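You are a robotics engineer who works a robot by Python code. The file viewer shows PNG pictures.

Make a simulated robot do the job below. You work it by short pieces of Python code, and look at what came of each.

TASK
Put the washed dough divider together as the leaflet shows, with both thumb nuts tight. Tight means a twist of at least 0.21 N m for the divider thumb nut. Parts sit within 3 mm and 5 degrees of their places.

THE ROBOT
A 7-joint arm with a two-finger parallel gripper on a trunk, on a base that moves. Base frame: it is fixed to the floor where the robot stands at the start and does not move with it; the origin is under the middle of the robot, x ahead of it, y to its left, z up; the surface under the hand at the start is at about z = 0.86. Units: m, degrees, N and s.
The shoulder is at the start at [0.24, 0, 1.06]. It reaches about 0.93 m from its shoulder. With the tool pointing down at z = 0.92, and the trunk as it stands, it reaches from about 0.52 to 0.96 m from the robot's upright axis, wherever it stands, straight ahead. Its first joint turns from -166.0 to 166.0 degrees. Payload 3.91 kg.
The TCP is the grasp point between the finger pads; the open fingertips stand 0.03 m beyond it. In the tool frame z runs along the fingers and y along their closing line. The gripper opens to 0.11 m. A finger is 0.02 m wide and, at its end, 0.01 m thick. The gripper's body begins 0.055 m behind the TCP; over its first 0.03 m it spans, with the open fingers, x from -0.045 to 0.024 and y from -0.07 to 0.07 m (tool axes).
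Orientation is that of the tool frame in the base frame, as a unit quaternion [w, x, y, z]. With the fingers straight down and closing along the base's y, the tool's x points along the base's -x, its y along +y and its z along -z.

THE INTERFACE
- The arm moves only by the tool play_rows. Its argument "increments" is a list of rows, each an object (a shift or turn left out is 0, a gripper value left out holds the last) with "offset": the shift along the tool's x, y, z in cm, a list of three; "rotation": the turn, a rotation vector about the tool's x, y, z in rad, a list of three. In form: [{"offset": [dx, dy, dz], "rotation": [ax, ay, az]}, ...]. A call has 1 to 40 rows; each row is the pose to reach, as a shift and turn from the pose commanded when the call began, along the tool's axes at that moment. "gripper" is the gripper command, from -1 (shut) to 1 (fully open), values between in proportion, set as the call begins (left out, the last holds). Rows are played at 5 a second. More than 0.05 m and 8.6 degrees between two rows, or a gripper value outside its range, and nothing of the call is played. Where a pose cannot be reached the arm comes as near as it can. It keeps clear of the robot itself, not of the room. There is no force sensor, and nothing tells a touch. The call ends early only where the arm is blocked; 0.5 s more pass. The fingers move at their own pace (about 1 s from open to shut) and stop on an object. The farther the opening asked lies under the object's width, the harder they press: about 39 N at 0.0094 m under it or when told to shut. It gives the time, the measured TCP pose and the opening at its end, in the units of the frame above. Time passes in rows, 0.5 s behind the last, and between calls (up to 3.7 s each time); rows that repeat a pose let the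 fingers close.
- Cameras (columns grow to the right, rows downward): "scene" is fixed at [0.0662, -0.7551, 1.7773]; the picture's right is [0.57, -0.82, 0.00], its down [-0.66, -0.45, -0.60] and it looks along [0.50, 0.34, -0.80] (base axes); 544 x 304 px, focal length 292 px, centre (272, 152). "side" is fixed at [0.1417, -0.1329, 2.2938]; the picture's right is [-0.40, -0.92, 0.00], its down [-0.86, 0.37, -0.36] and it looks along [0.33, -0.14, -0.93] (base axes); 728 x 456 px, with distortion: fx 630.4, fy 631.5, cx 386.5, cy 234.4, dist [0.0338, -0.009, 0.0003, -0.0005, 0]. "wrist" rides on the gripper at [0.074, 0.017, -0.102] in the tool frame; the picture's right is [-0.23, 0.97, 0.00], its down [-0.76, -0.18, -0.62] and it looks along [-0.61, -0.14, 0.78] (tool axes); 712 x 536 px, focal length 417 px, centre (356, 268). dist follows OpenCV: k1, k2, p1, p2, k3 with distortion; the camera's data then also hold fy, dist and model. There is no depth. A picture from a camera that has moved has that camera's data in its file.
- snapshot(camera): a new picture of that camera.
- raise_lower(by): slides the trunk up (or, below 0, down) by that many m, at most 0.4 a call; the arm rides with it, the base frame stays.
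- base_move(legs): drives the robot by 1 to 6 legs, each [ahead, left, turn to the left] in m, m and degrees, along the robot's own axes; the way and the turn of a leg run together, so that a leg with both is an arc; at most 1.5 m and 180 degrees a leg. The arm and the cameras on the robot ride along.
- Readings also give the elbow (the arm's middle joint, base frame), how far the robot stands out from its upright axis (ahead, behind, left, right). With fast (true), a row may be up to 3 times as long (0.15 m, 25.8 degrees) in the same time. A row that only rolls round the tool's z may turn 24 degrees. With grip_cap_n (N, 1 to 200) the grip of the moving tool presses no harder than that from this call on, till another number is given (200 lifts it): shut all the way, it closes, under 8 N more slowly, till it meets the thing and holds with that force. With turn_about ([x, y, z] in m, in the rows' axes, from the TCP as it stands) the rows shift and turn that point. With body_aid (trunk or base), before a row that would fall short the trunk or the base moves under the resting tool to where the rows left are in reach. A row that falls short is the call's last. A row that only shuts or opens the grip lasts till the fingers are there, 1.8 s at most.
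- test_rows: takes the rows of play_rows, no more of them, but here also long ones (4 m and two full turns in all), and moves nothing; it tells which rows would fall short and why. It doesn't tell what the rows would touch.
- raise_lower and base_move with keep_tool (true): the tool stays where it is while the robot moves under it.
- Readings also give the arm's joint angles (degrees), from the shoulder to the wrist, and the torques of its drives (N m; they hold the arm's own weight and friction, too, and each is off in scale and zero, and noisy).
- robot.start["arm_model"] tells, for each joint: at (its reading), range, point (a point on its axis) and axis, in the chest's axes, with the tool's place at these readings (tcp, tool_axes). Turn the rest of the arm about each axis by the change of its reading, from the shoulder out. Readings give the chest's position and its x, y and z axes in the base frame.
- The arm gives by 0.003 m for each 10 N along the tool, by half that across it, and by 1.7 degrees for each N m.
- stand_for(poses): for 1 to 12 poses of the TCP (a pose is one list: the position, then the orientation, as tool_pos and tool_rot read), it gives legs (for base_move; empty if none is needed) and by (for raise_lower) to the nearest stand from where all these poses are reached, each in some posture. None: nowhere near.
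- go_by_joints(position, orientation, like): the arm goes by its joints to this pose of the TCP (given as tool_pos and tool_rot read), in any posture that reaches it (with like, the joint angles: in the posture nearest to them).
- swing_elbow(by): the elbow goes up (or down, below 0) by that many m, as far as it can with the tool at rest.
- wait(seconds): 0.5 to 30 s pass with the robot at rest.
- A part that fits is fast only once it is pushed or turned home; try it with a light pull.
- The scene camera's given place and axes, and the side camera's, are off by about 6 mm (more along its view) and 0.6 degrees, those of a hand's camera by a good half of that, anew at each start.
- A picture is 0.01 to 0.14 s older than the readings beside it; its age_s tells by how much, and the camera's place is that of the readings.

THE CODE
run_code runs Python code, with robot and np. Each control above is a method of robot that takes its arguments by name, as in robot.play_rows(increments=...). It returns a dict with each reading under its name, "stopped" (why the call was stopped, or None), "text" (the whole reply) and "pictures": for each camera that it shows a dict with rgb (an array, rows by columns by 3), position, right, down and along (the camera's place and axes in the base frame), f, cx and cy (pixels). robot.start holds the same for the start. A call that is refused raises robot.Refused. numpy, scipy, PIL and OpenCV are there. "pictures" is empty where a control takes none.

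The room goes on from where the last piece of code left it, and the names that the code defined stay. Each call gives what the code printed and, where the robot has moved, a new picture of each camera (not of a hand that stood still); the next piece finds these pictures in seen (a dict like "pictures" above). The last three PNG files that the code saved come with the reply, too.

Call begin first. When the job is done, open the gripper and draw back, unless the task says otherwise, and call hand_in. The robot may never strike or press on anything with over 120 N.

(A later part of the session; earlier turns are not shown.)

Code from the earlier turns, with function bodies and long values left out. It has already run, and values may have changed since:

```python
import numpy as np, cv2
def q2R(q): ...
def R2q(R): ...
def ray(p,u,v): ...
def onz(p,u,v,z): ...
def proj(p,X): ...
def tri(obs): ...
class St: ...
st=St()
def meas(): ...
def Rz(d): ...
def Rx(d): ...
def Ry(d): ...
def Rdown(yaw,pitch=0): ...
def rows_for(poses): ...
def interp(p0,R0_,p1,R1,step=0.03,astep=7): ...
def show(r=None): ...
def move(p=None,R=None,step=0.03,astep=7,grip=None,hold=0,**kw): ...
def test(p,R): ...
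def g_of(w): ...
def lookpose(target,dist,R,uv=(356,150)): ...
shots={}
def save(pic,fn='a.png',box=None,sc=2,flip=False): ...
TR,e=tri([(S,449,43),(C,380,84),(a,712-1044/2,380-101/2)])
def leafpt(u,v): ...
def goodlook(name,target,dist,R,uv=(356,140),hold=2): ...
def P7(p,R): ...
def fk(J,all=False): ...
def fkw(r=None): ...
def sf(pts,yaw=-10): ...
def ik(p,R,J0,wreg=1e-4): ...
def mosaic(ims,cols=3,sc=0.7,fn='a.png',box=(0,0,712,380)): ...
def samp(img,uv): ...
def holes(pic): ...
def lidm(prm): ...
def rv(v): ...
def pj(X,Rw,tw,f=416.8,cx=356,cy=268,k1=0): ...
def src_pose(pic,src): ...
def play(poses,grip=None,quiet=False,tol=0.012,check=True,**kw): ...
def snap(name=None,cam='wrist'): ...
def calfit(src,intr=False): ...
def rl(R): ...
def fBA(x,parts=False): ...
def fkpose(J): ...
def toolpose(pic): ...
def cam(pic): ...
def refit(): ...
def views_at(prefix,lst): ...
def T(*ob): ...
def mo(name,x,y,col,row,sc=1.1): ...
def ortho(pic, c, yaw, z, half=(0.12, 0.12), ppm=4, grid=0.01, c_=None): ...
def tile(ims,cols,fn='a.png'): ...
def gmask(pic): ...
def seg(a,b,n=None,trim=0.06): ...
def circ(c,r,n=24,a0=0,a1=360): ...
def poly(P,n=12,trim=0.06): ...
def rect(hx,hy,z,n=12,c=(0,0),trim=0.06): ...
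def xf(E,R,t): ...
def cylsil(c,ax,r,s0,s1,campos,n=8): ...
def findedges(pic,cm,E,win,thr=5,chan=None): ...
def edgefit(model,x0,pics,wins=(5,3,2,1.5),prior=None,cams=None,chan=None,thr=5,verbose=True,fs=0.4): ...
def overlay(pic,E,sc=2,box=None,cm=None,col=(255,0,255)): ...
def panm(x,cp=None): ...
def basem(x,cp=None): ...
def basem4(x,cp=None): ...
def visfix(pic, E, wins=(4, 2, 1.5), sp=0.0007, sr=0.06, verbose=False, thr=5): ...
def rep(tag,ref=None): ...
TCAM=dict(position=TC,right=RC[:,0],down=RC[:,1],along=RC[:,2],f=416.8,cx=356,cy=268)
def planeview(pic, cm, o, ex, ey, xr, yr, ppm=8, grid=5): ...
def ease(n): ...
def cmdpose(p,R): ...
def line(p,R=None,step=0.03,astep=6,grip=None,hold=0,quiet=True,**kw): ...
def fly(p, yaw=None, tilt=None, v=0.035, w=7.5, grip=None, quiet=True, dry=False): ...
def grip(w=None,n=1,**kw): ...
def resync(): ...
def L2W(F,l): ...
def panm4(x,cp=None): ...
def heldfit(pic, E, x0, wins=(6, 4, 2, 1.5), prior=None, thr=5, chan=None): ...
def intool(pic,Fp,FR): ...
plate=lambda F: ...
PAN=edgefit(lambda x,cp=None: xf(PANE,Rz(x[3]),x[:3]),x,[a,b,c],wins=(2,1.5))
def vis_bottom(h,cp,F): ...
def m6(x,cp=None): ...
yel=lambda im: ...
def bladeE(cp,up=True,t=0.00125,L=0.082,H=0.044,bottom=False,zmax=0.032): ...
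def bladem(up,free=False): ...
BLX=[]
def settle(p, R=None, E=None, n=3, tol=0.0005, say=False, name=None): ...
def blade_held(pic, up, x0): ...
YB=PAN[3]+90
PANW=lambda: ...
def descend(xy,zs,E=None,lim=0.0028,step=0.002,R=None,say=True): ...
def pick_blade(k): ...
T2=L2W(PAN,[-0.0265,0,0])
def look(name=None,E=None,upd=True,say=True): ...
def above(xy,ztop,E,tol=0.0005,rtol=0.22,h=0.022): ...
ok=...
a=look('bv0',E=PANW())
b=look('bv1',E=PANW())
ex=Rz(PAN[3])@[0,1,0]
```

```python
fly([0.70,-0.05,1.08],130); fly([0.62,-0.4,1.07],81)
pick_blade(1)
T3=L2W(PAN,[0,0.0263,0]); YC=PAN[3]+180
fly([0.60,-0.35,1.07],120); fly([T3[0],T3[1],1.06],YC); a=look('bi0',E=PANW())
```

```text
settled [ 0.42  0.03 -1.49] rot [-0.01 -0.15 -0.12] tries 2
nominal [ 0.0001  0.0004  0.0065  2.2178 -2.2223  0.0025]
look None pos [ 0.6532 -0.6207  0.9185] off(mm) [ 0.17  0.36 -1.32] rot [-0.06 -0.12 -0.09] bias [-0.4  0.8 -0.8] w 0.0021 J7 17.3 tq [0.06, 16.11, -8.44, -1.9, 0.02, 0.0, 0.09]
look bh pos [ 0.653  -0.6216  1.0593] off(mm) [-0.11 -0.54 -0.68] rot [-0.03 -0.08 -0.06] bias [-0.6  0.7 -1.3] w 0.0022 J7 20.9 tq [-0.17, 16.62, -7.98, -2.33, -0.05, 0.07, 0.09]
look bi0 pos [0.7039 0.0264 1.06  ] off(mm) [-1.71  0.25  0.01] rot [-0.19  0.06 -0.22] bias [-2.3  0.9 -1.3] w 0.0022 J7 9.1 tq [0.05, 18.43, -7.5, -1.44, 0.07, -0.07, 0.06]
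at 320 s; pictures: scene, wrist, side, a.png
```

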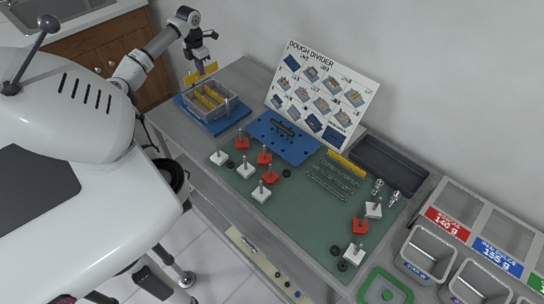

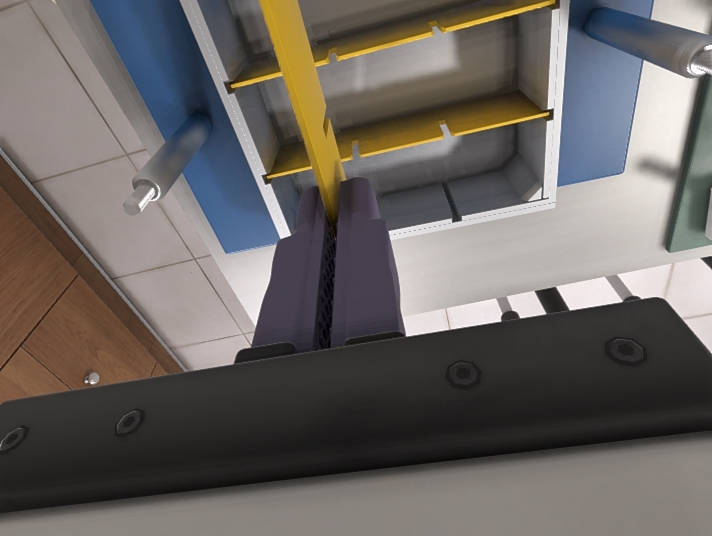

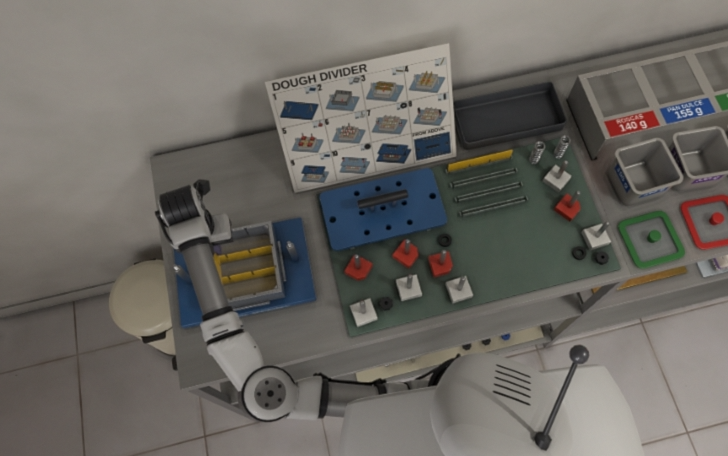

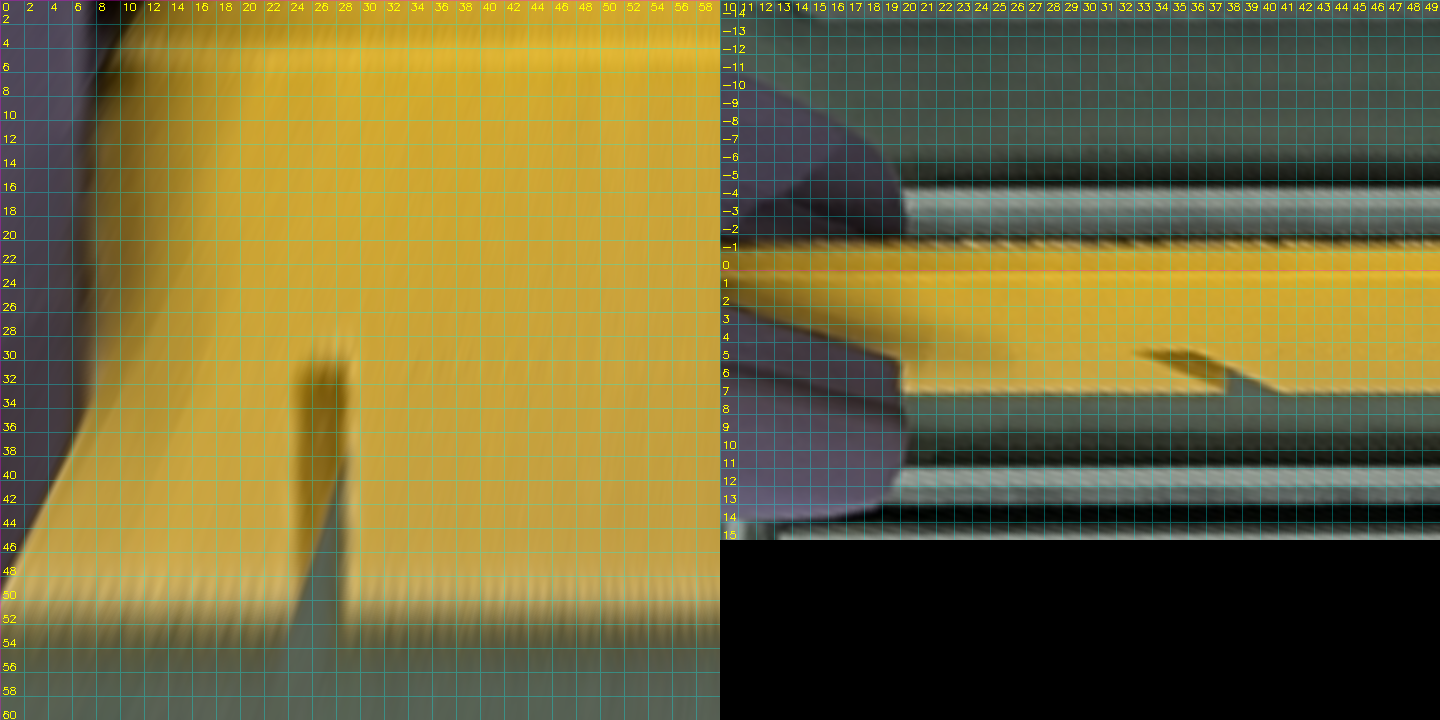

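```python
T3=L2W(PAN,[-0.0005,0.0262,0])
fly([T3[0],T3[1],1.025],v=0.02); st.samples=[]
a=above(T3,0.992,PANW())
ok,a=descend(T3,[0.986,0.982,0.976,0.967,0.963,0.959,0.953,0.946],PANW())
if ok:
    ok,a=descend(T3,[0.941,0.9385,0.9365],None)
    if a['pose'][0][2]<0.944:
        grip(0.018,n=2); fly([T3[0],T3[1],1.03],v=0.02); a=look('b3in',E=PANW())
```

```text
settled [-1.35  0.49  0.21] rot [-0.12 -0.04 -0.23] tries 3
bias [-0.991   0.6106 -0.333 ] [0.7803 0.2736 0.1814]
 z 0.9860 off [-1.5 -0.3  0.6] rot [-0.14 -0.05 -0.21] w 0.0022 tq [0.45, 18.2, -8.24, -1.88, 0.12, -0.05, 0.12]
 z 0.9820 off [-0.3  0.5  0. ] rot [-0.16 -0.03 -0.19] w 0.0022 tq [0.4, 18.34, -7.99, -1.58, 0.08, -0.09, 0.14]
 z 0.9760 off [-0.7  0.8  1.1] rot [-0.17 -0.09 -0.19] w 0.0022 tq [0.62, 17.92, -7.86, -1.14, 0.09, -0.05, 0.03]
 z 0.9670 off [-0.4  0.1 -0.3] rot [-0.14 -0.09 -0.21] w 0.0022 tq [0.29, 18.39, -8.24, -1.67, 0.01, 0.01, 0.12]
 z 0.9630 off [-0.3  0.2  0. ] rot [-0.12 -0.08 -0.19] w 0.0022 tq [0.16, 17.84, -8.06, -0.94, 0.03, -0.04, 0.08]
 z 0.9590 off [-1.1 -0.   0. ] rot [-0.07 -0.05 -0.08] w 0.0022 tq [0.05, 18.58, -8.15, -1.16, -0.1, 0.02, 0.12]
 z 0.9530 off [-1.3  0.2  0.4] rot [-0.15 -0.03 -0.11] w 0.0022 tq [0.69, 18.13, -8.14, -1.68, -0.01, 0.04, 0.14]
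 z 0.9460 off [-1.2  0.9 -0.1] rot [-0.15 -0.09 -0.18] w 0.0022 tq [0.12, 17.72, -8.02, -0.83, 0.09, -0.08, 0.06]
 z 0.9410 off [-1.1 -0.2 -1.8] rot [-0.13 -0.06 -0.14] w 0.0022 tq [-0.14, 17.74, -8.23, -0.85, 0.01, -0.04, 0.1]
 z 0.9385 off [-1.3 -0.7 -0.1] rot [-0.07 -0.08 -0.15] w 0.0022 tq [-0.07, 17.17, -6.96, -0.23, -0.36, 0.59, 0.08]
 z 0.9365 off [-0.9 -0.8  1.8] rot [-0.08 -0.08 -0.19] w 0.0022 tq [0.48, 15.41, -5.78, -0.96, -0.11, 0.08, 0.2]
look b3in pos [0.7055 0.025  1.0296] off(mm) [ 0.44 -1.22 -0.41] rot [-0.02 -0.05 -0.19] bias [-1.   0.4 -0.4] w 0.0182 J7 7.8 tq [0.41, 18.36, -7.56, -1.9, -0.02, 0.08, 0.15]
at 337 s; pictures: scene, wrist, side
```

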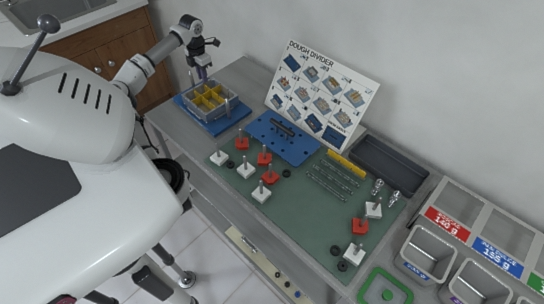

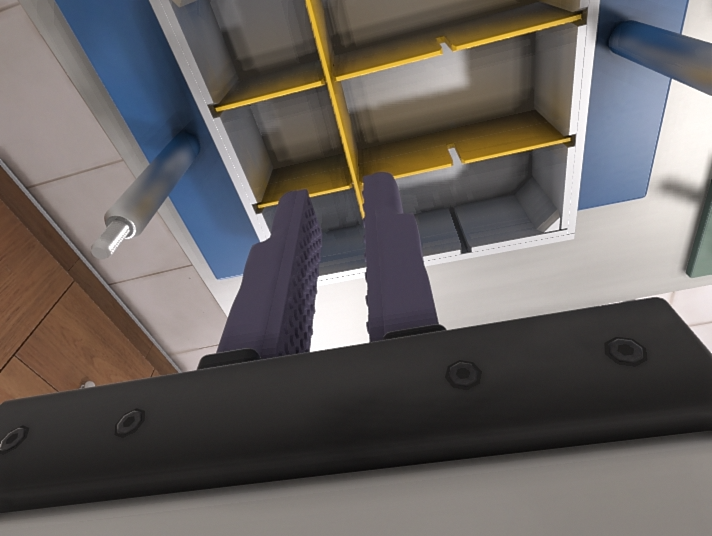

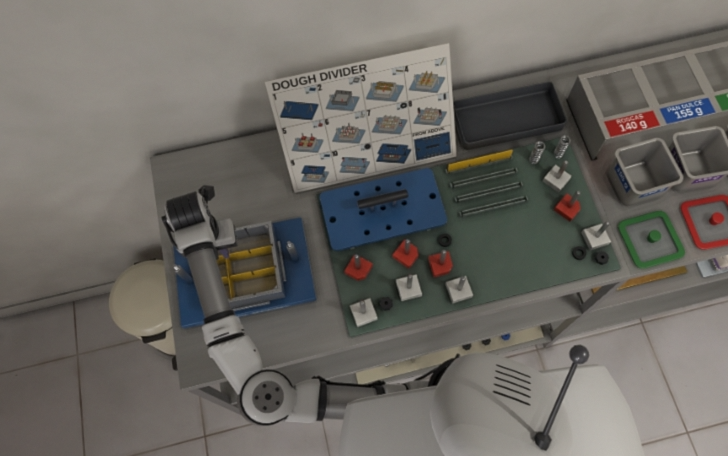

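```python
Xc,e=T(mo('sv0',498,286,0,0),mo('sv5',1074,338,1,0),mo('sv2',687,664,0,1)); print(Xc,e)
print(Rz(9.12)@(Xc-BLX[3][:3]),Rz(9.12)@(TR-BLX[3][:3]))
fly([0.70,-0.05,1.08],130); fly([0.62,-0.4,1.07],81); fly([0.68,-0.66,1.05]); a=look('lf')
save(a,'a.png',(0,0,712,380),2)
```

```text
[ 0.7802 -0.5946  0.8664] [[-1.1, 0.9], [-1.0, -1.2], [3.3, -1.5]]
[ 0.0413  0.0461 -0.0459] [0.1788 0.0444 0.2196]
look lf pos [ 0.6818 -0.6579  1.0508] off(mm) [1.78 2.09 0.79] rot [-0.19  0.33  0.29] bias [0.7 2.5 0.4] w 0.0182 J7 24.7 tq [0.52, 18.05, -7.32, -2.45, 0.1, -0.07, 0.06]
at 346 s; pictures: scene, wrist, side, a.png
```

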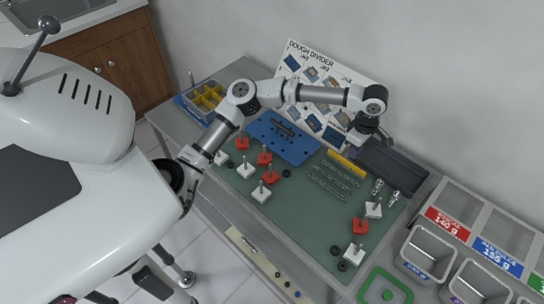

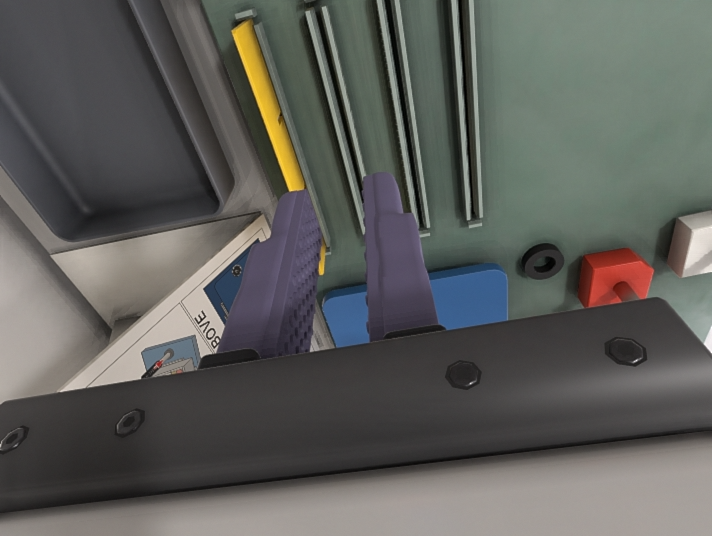

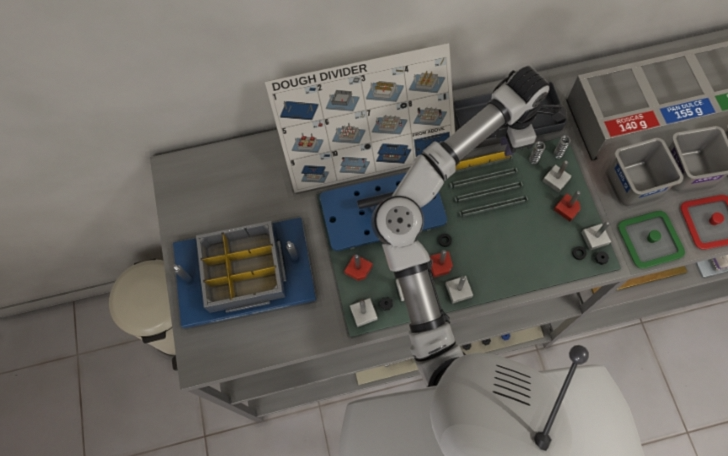

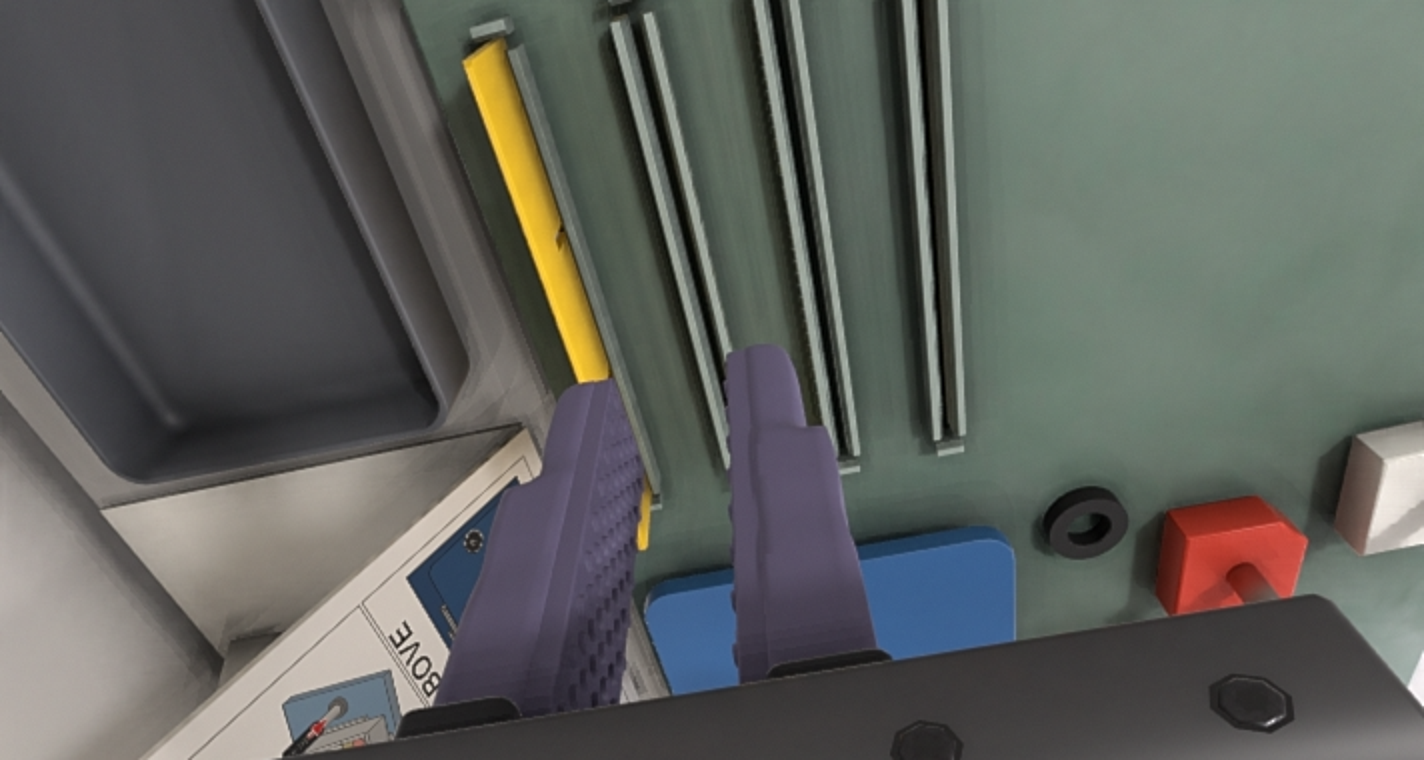

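```python
pick_blade(3)
fly([0.68,-0.60,1.075])
T4=L2W(PAN,[0,-0.0268,0])
fly([0.60,-0.35,1.07],120); fly([T4[0],T4[1],1.06],YC); a=look('bi0',E=PANW())
```

```text
settled [-0.5  -0.74  0.84] rot [-0.46  0.05  0.36] tries 3
nominal [-0.0009 -0.0004  0.0088 -2.2246  2.2106 -0.0093]
look None pos [ 0.7316 -0.634   0.9199] off(mm) [-0.56 -0.49  0.12] rot [-0.54 -0.05  0.24] bias [ 0.2  0.3 -0.1] w 0.0024 J7 29.5 tq [0.24, 19.19, -8.16, -1.81, -0.07, 0.05, 0.06]
look bh pos [ 0.7329 -0.6316  1.0611] off(mm) [0.82 1.88 1.05] rot [0.02 0.1  0.05] bias [0.6 1.8 1.3] w 0.0024 J7 34.2 tq [0.27, 18.49, -6.91, -2.02, 0.06, 0.02, 0.08]
look bi0 pos [ 0.693  -0.0276  1.0582] off(mm) [-2.24 -1.7  -1.77] rot [-0.15  0.4   0.17] bias [-1.6  0.1 -0.5] w 0.0024 J7 -0.7 tq [0.13, 17.44, -7.65, -1.58, 0.08, 0.05, 0.08]
at 364 s; pictures: scene, wrist, side, a.png
```

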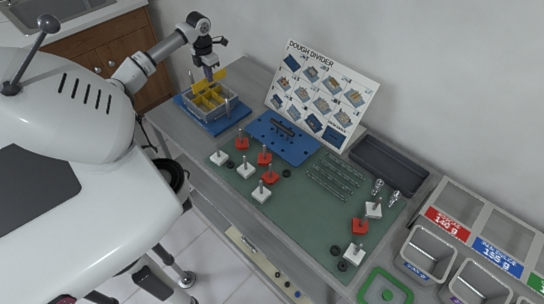

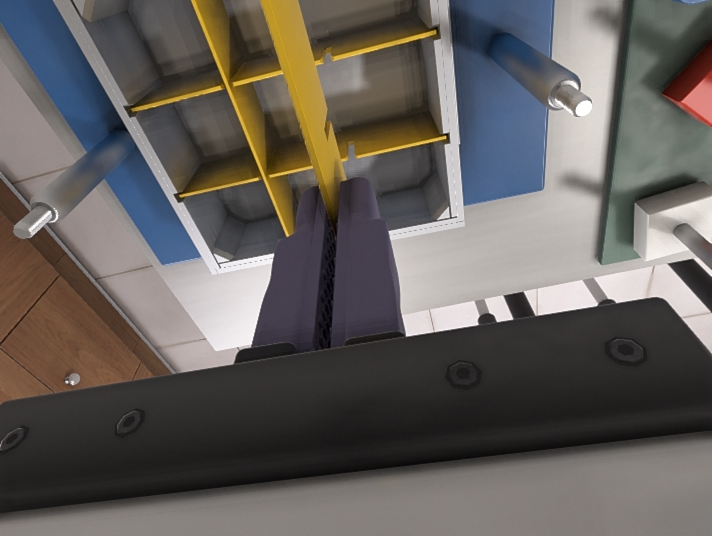

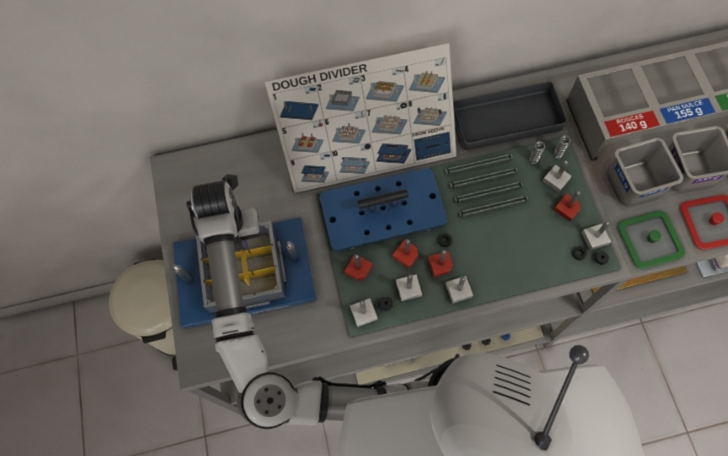

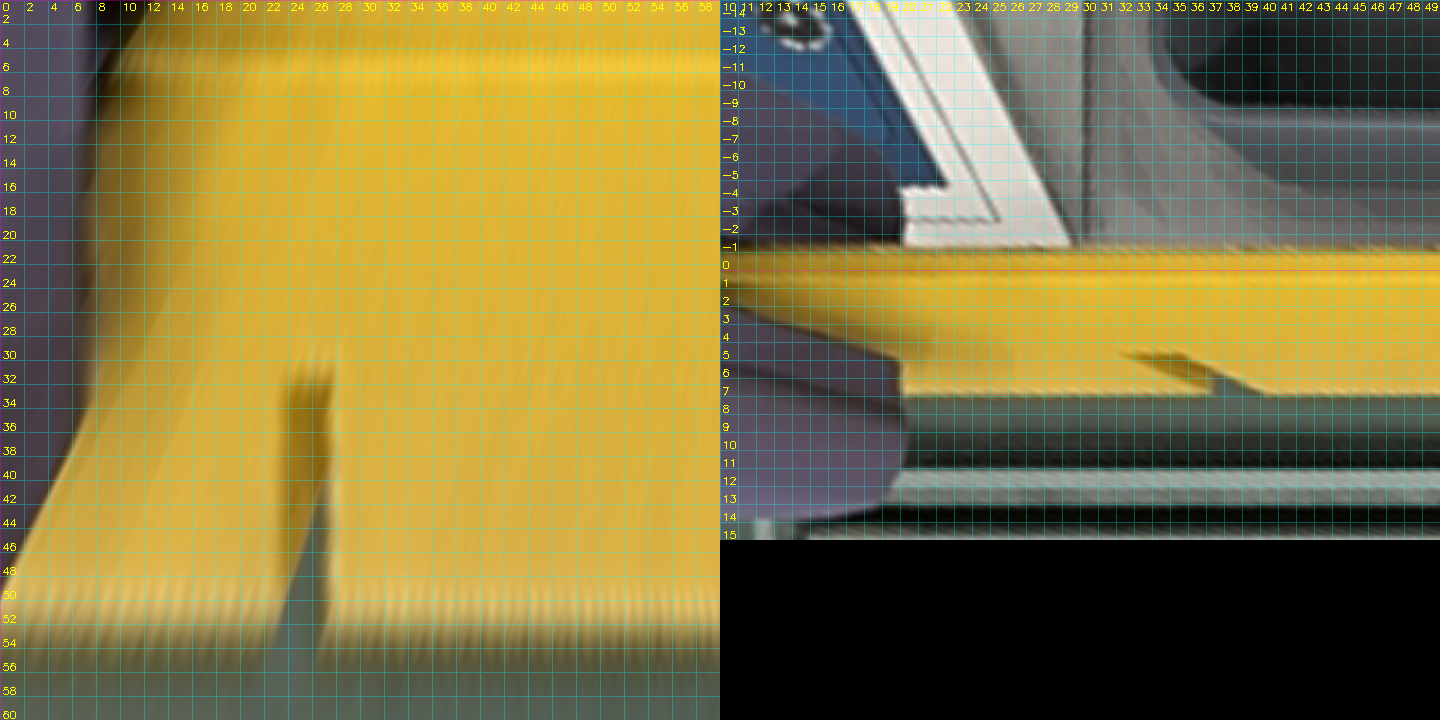

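```python
T4=L2W(PAN,[0.0007,-0.0268,0])
fly([T4[0],T4[1],1.025],v=0.02); st.samples=[]
a=above(T4,0.993,PANW())
ok,a=descend(T4,[0.987,0.983,0.977,0.968,0.964,0.960,0.953,0.947],PANW())
if ok:
    ok,a=descend(T4,[0.942,0.9395,0.9375],None)
    if a['pose'][0][2]<0.945:
        grip(0.018,n=2); fly([T4[0],T4[1],1.05],v=0.02); fly([0.745,-0.005,1.07],grip=1); a=look('gr0',E=PANW())
        fly([0.69,-0.05,1.07],YB); b=look('gr1',E=PANW())
        tile([ortho(q,PAN[:2],PAN[3],PAN[2]-0.002,(0.1,0.1),4) for q in(a,b)],2)
```

```text
settled [-0.45 -0.58 -0.26] rot [ 0.21 -0.11  0.16] tries 3
bias [-0.9381  1.2866 -0.2239] [0.6307 0.3058 0.4959]
 z 0.9870 off [-0.9 -1.  -0.4] rot [ 0.22 -0.09  0.17] w 0.0024 tq [0.62, 16.99, -8.35, -2.03, 0.1, -0.06, 0.13]
 z 0.9830 off [-0.7 -0.9 -0.4] rot [ 0.27 -0.09  0.15] w 0.0024 tq [-0.18, 16.77, -8.29, -1.3, 0.04, -0.09, 0.1]
 z 0.9770 off [-1.1 -0.1  0.5] rot [ 0.25 -0.12  0.15] w 0.0024 tq [0.16, 16.42, -8.19, -1.35, 0.07, -0.06, 0.06]
 z 0.9680 off [-0.5 -0.5  0.6] rot [ 0.35 -0.11  0.09] w 0.0024 tq [0.69, 16.37, -8.48, -0.94, -0.38, -0.02, 0.09]
 z 0.9640 off [-0.2 -0.4 -0.2] rot [ 0.3 -0.1  0.1] w 0.0024 tq [0.29, 16.44, -8.41, -1.24, -0.24, -0.06, 0.11]
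 z 0.9600 off [-0.5 -0.3  0.2] rot [ 0.23 -0.06  0.11] w 0.0024 tq [-0.23, 16.36, -8.5, -1.05, 0.05, -0.09, 0.06]
 z 0.9530 off [-0.8 -0.3  0.2] rot [ 0.37 -0.14  0.1 ] w 0.0024 tq [0.92, 16.41, -8.32, -0.18, -0.8, -0.06, 0.04]
 z 0.9470 off [-0.9 -0.1  0.1] rot [ 0.16 -0.13  0.08] w 0.0024 tq [0.48, 16.57, -8.35, -0.69, -0.16, -0.06, 0.08]
 z 0.9420 off [-1.3 -1.  -0.3] rot [ 0.22 -0.05  0.09] w 0.0024 tq [0.46, 16.98, -8.68, -1.18, -0.06, 0.04, 0.06]
 z 0.9395 off [-1.2 -0.4  0. ] rot [ 0.21 -0.37  0.05] w 0.0024 tq [-0.02, 15.94, -7.83, -0.88, 0.02, -0.03, 0.03]
 z 0.9375 off [-1.5 -0.2  1.6] rot [ 0.16 -0.45  0.1 ] w 0.0024 tq [0.37, 14.29, -6.07, -0.89, 0.07, -0.03, 0.08]
look gr0 pos [ 0.7444 -0.0051  1.0698] off(mm) [-0.56 -0.06 -0.16] rot [ 0.18 -0.02  0.02] bias [-1.5  1.2 -0.4] w 0.1034 J7 7.2 tq [-0.24, 18.84, -6.62, -2.26, 0.08, 0.07, 0.17]
look gr1 pos [ 0.6897 -0.0501  1.0707] off(mm) [-0.28 -0.07  0.72] rot [ 0.09 -0.25 -0.25] bias [-1.8  1.2  0.3] w 0.1099 J7 85.4 tq [-0.18, 16.02, -7.8, -1.69, -0.01, 0.09, 0.12]
at 387 s; pictures: scene, wrist, side, a.png
```

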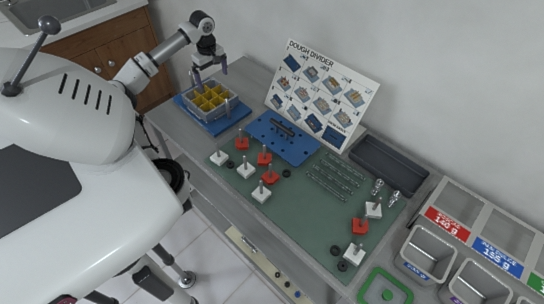

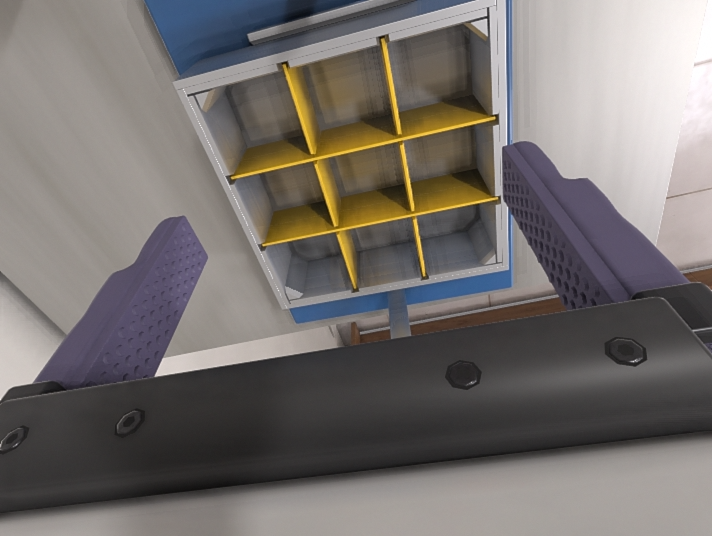

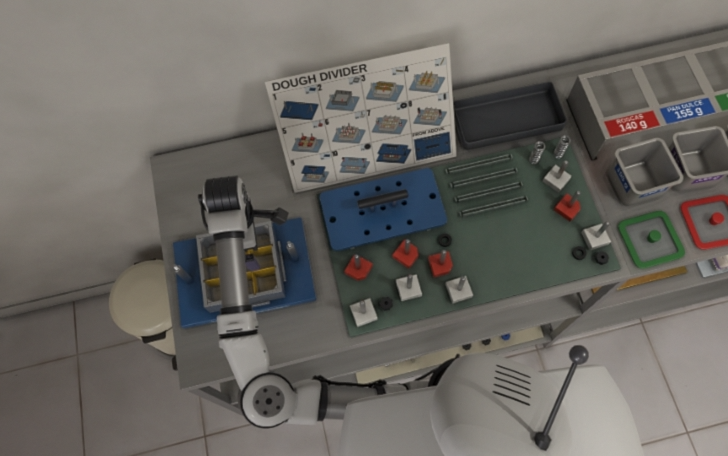

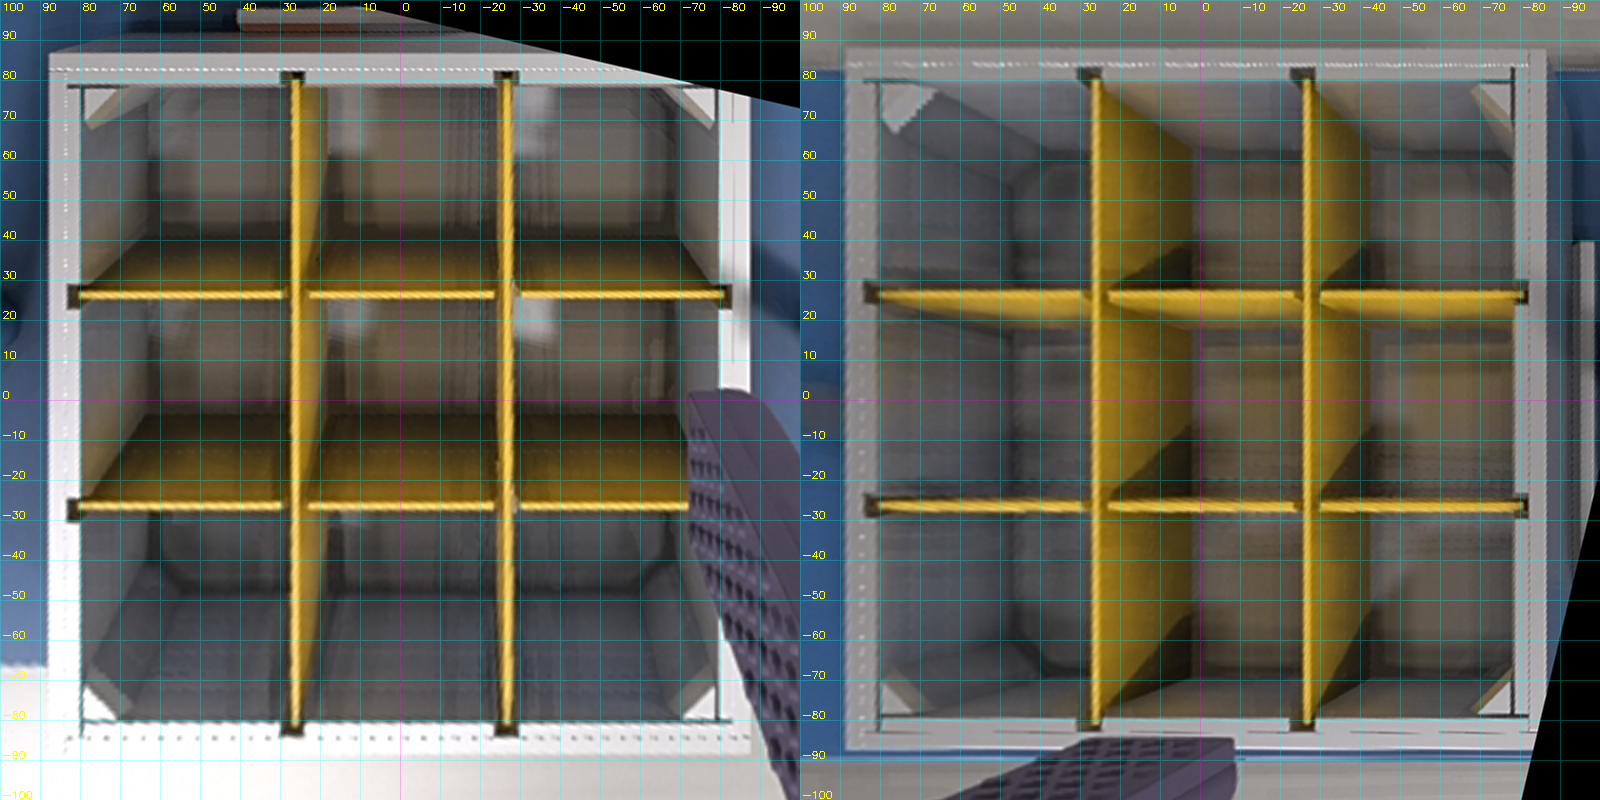

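```python
fly([0.60,-0.22,1.09],100)
PV=[]
for i,(p,y) in enumerate([([0.55,-0.30,1.08],80),([0.52,-0.44,1.08],80),([0.56,-0.42,1.08],130),([0.60,-0.30,1.08],170),([0.55,-0.20,1.08],235),([0.52,-0.36,1.08],225)]):
    t=fly(p,y,dry=True)
    if not t.startswith('every'): print(p,y,t); continue
    fly(p,y); PV.append(look('pv%d'%i,say=False))
mosaic(PV,2,1.1,'a.png')
```

```text
at 402 s; pictures: scene, wrist, side, a.png
```

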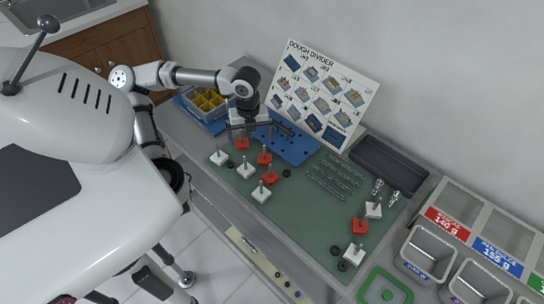

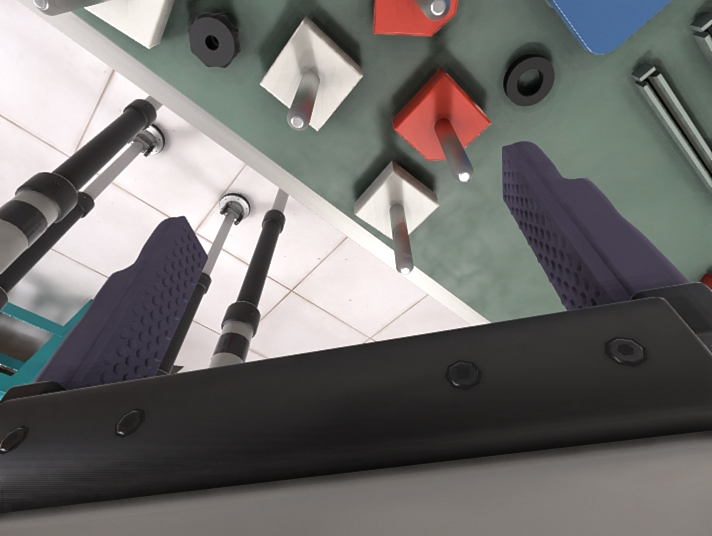

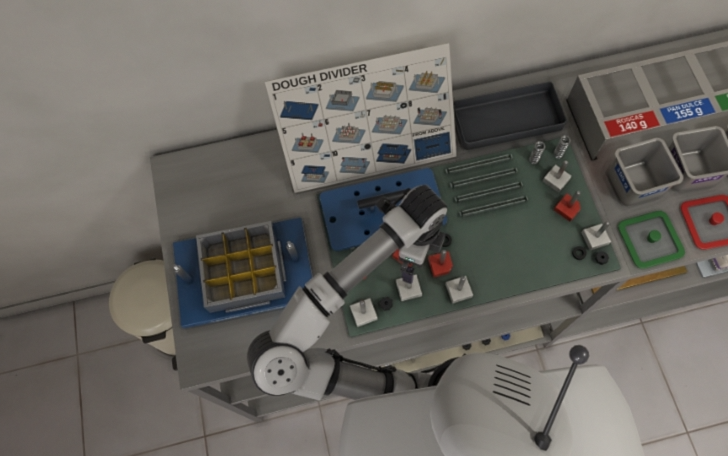

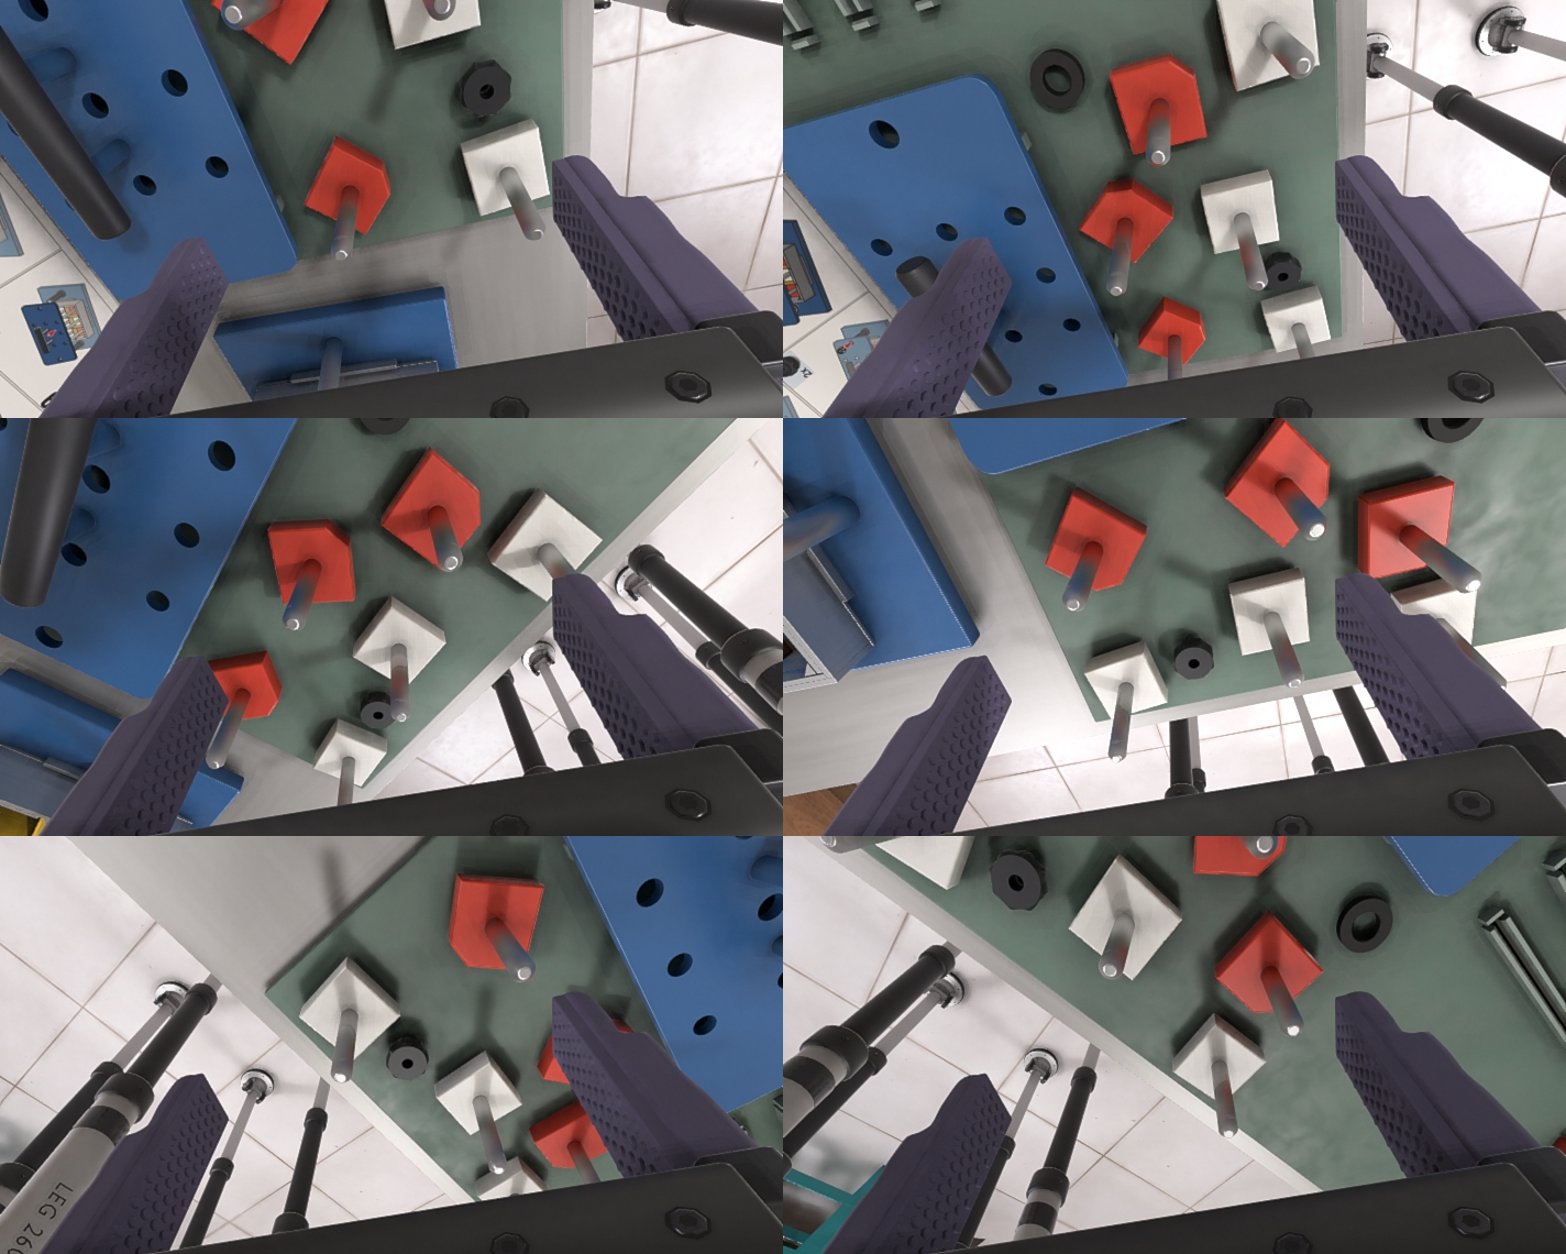

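```python
def m2(n,x,y):
    i=int(n[2]); return mo(n,x,y,i%2,i//2)
tips={}
tips['r2']=T(m2('pv0',341,255),m2('pv3',1073,605),m2('pv4',522,973))
tips['r3']=T(m2('pv1',1115,290),m2('pv2',292,624),m2('pv3',1317,531),m2('pv5',1264,844))
tips['r4']=T(m2('pv1',1158,157),m2('pv2',450,562),m2('pv3',1473,584),m2('pv5',1294,1030))
tips['w3']=T(m2('pv0',537,234),m2('pv3',1115,758),m2('pv4',341,1078))
tips['w4']=T(m2('pv1',1260,285),m2('pv2',401,717),m2('pv3',1296,683),m2('pv5',1110,970),m2('pv4',498,1170))
tips['w5']=T(m2('pv1',1304,67),m2('pv5',1229,1133))
tips['r1']=T(mo('sv2',363,502,0,1),mo('sv4',265,203,0,0),mo('sv5',1283,75,1,0))
tips['w1']=T(mo('sv2',404,650,0,1),mo('sv5',1120,118,1,0),mo('sv8',744,1012,0,2))
tips['w2']=T(mo('sv3',1160,677,1,1),mo('sv4',392,105,0,0),mo('sv7',1546,592,1,1),mo('sv1',839,229,1,0))
for k,v in tips.items(): print(k,v)
bestv=dict(r2='pv4',r3='pv2',r4='pv1',w3='pv4',w4='pv5',w5='pv5',r1='sv4',w1='sv5',w2='sv4')
tile([ortho(shots[bestv[k]],tips[k][0],0,0.883,(0.04,0.04),6) for k in tips],3)
```

```text
r2 (array([ 0.5956, -0.2497,  0.9676]), [[0.6, -0.3], [-0.7, -0.3], [0.5, 0.3]])
r3 (array([ 0.5833, -0.3687,  0.9683]), [[0.7, 0.4], [0.5, -0.4], [-0.3, 0.2], [1.2, -0.8]])
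r4 (array([ 0.528 , -0.4325,  0.9678]), [[-0.8, -0.4], [0.2, -0.4], [-0.7, 1.6], [0.3, -0.6]])
w3 (array([ 0.4938, -0.2208,  0.9682]), [[-0.6, 0.5], [0.9, 0.3], [-0.4, -0.5]])
w4 (array([ 0.5054, -0.3395,  0.968 ]), [[-1.3, -0.4], [-0.0, -0.5], [-1.2, 0.8], [0.2, 0.4], [-0.4, 0.6]])
w5 (array([ 0.4552, -0.4441,  0.9682]), [[-1.2, -0.2], [-0.7, 0.5]])
r1 (array([ 0.5363, -0.7785,  0.9697]), [[0.0, -0.5], [-0.3, 0.1], [-0.0, -0.1]])
w1 (array([ 0.6164, -0.791 ,  0.9681]), [[-0.1, -0.6], [-1.5, -0.1], [-0.7, 1.1]])
w2 (array([ 0.443 , -0.8006,  0.9685]), [[0.0, -1.2], [0.1, -0.6], [0.3, 0.7], [1.1, 1.5]])
at 402 s; pictures: a.png
```

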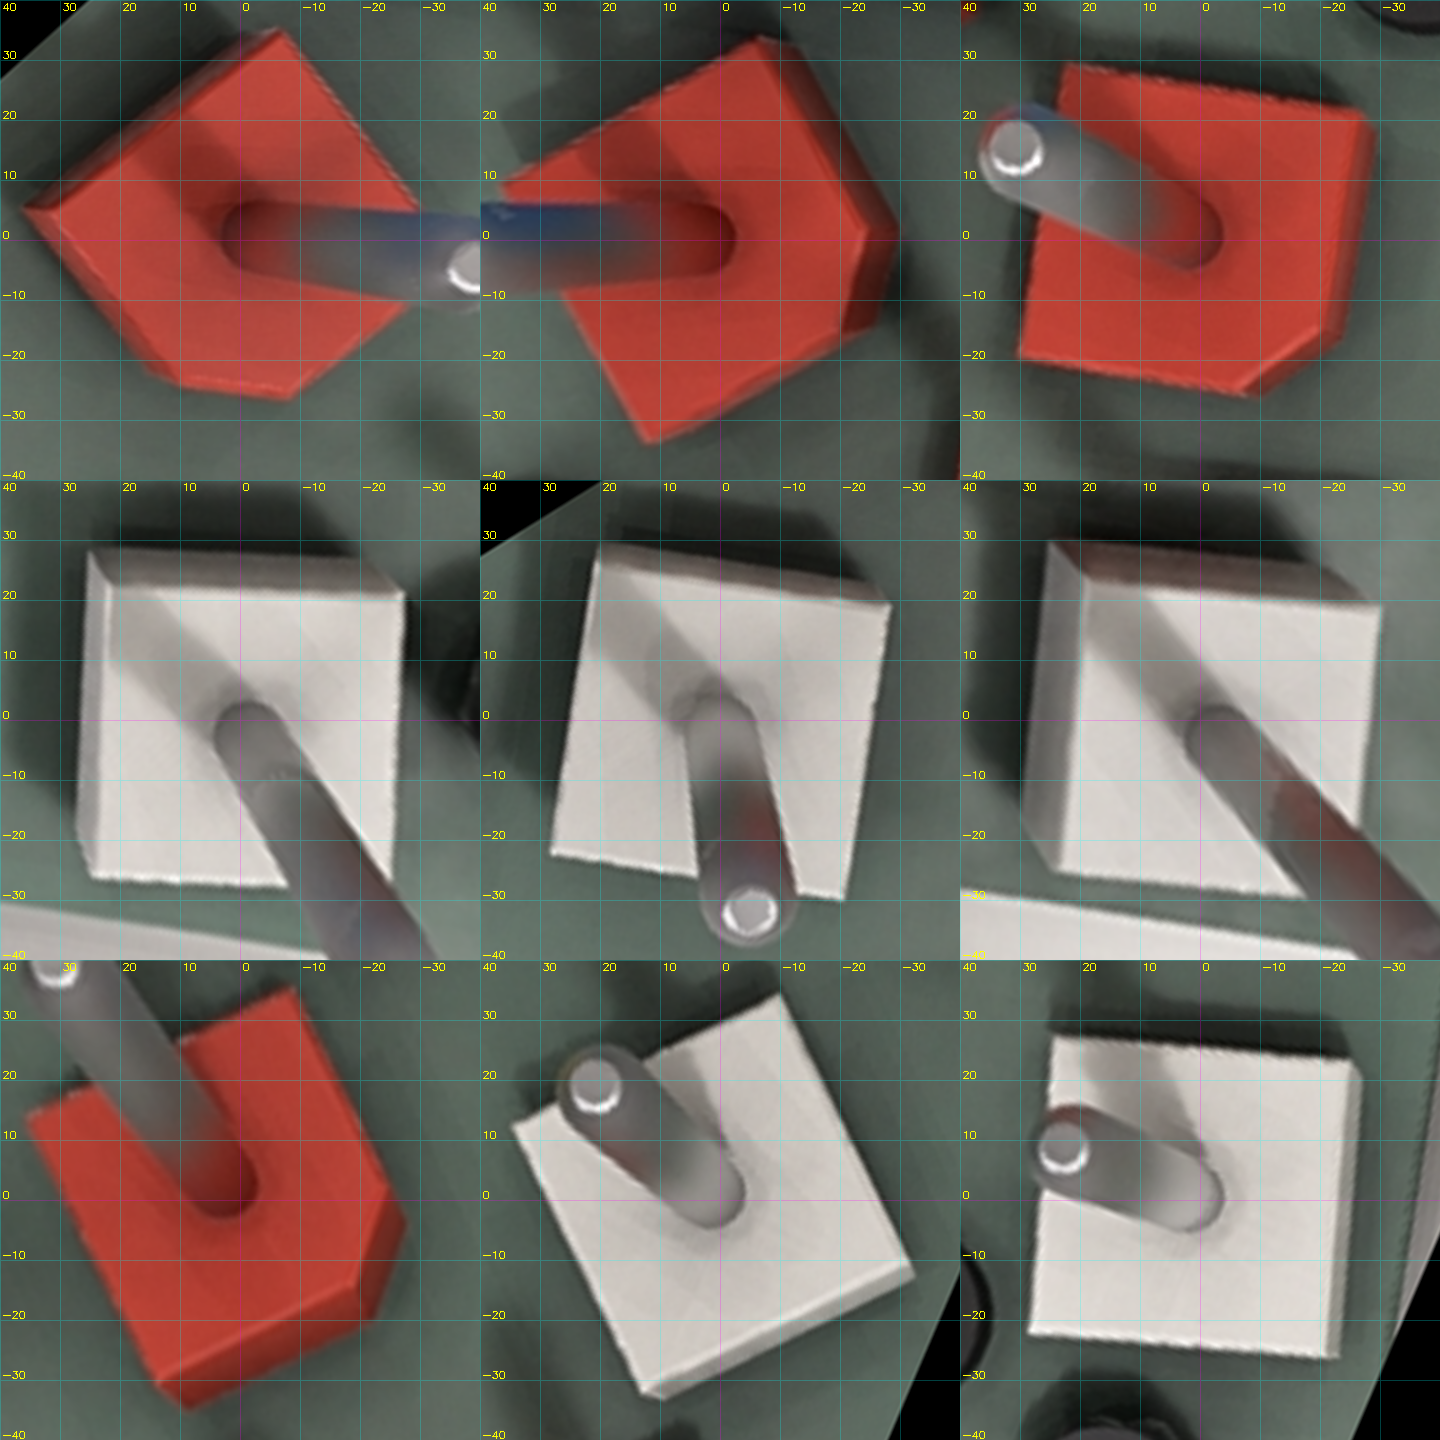

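```python
PD=dict(h=0.024,c=0.012,r=0.0055,zt=0.021,H=0.100)
def pistonE(cp,red,h=None,c=None,r=None,zt=None,stem=(0.03,0.092),bottom=None,n=8):
    # origin: middle of the head's underside
    h=h or PD['h'];c=c or PD['c'];r=r or PD['r'];zt=zt or PD['zt']
    P=[(h,h-c),(h-c,h),(-h,h),(-h,-h),(h,-h)] if red else [(h,h),(-h,h),(-h,-h),(h,-h)]
    E=[poly([(x,y,zt) for x,y in P],n,0.1)]
    if bottom is not None:
        for i in range(len(P)):
            a_,b_=np.array(P[i]),np.array(P[(i+1)%len(P)]); nn=np.array([b_[1]-a_[1],a_[0]-b_[0]]); nn/=np.linalg.norm(nn)
            e=seg((*a_,bottom),(*b_,bottom),n,0.1)
            if (cp[:2]-a_)@nn<0.03: e[:,2]+=5
            E.append(e)
    if stem: E.append(cylsil([0,0,0],[0,0,1],r,stem[0],stem[1],cp,10))
    return np.vstack(E)
psi0=dict(r2=125.2,r3=209.6,r4=170.4,r1=205.8,w3=-1.6,w4=-6.8,w5=-4.9,w1=26.1,w2=-4.6)
def viewsof(X,names,maxd=0.42):
    out=[]
    for n in names:
        q=shots[n]; c=cam(q); uv=proj(c,[X[0],X[1],0.89])[0]
        if 10<uv[0]<700 and 10<uv[1]<350 and gmask(q)[int(uv[1]),int(uv[0])]==0 and np.linalg.norm(c['position']-[X[0],X[1],0.89])<maxd: out.append(q)
    return out
alln=['pv%d'%i for i in range(6)]+['sb0']+['sv%d'%i for i in range(9)]+['bl2']
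PIS={}
for k in tips:
    red=k[0]=='r'; vs=viewsof(tips[k][0],alln)
    def m(x,cp):
        R=Rz(x[2]); t=np.array([x[0],x[1],0.868]); return xf(pistonE(R.T@(cp-t),red,x[3],x[4],x[5],x[6],bottom=x[7]),R,t)
    print(k,len(vs),end=' '); x=edgefit(m,[*tips[k][0][:2],psi0[k],0.024,0.012,0.0055,0.021,0.002],vs,wins=(4,2,1.5),prior=lambda x:[(x[4]-0.012)*10]); PIS[k]=x[:3]
```

```text
r2 6 n 405 med 0.24 x [  0.5961  -0.25   127.6553   0.0243   0.0124   0.0059   0.0224   0.0041]
r3 4 n 267 med 0.26 x [  0.5836  -0.3687 210.1337   0.0241   0.0121   0.0059   0.0223   0.0037]
r4 8 n 520 med 0.37 x [  0.5281  -0.4325 171.0025   0.0241   0.0123   0.006    0.0224   0.0032]
w3 6 n 351 med 0.24 x [ 0.4936 -0.2207 -2.4877  0.0241  0.012   0.0059  0.0225  0.0032]
w4 6 n 363 med 0.22 x [ 0.5058 -0.3393 -8.5911  0.0243  0.012   0.0059  0.022   0.0034]
w5 5 n 233 med 0.2 x [ 0.4551 -0.4445 -5.4826  0.024   0.012   0.0059  0.0224  0.0021]
r1 7 n 407 med 0.3 x [  0.5362  -0.7782 206.1495   0.0242   0.0127   0.0059   0.023    0.0048]
w1 6 n 320 med 0.34 x [ 0.6164 -0.7911 25.852   0.0241  0.012   0.0061  0.0223  0.0031]
w2 4 n 227 med 0.18 x [ 0.4429 -0.8006 -4.7934  0.0241  0.012   0.0059  0.0236  0.0047]
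at 402 s; pictures: none, as the robot has not moved
```

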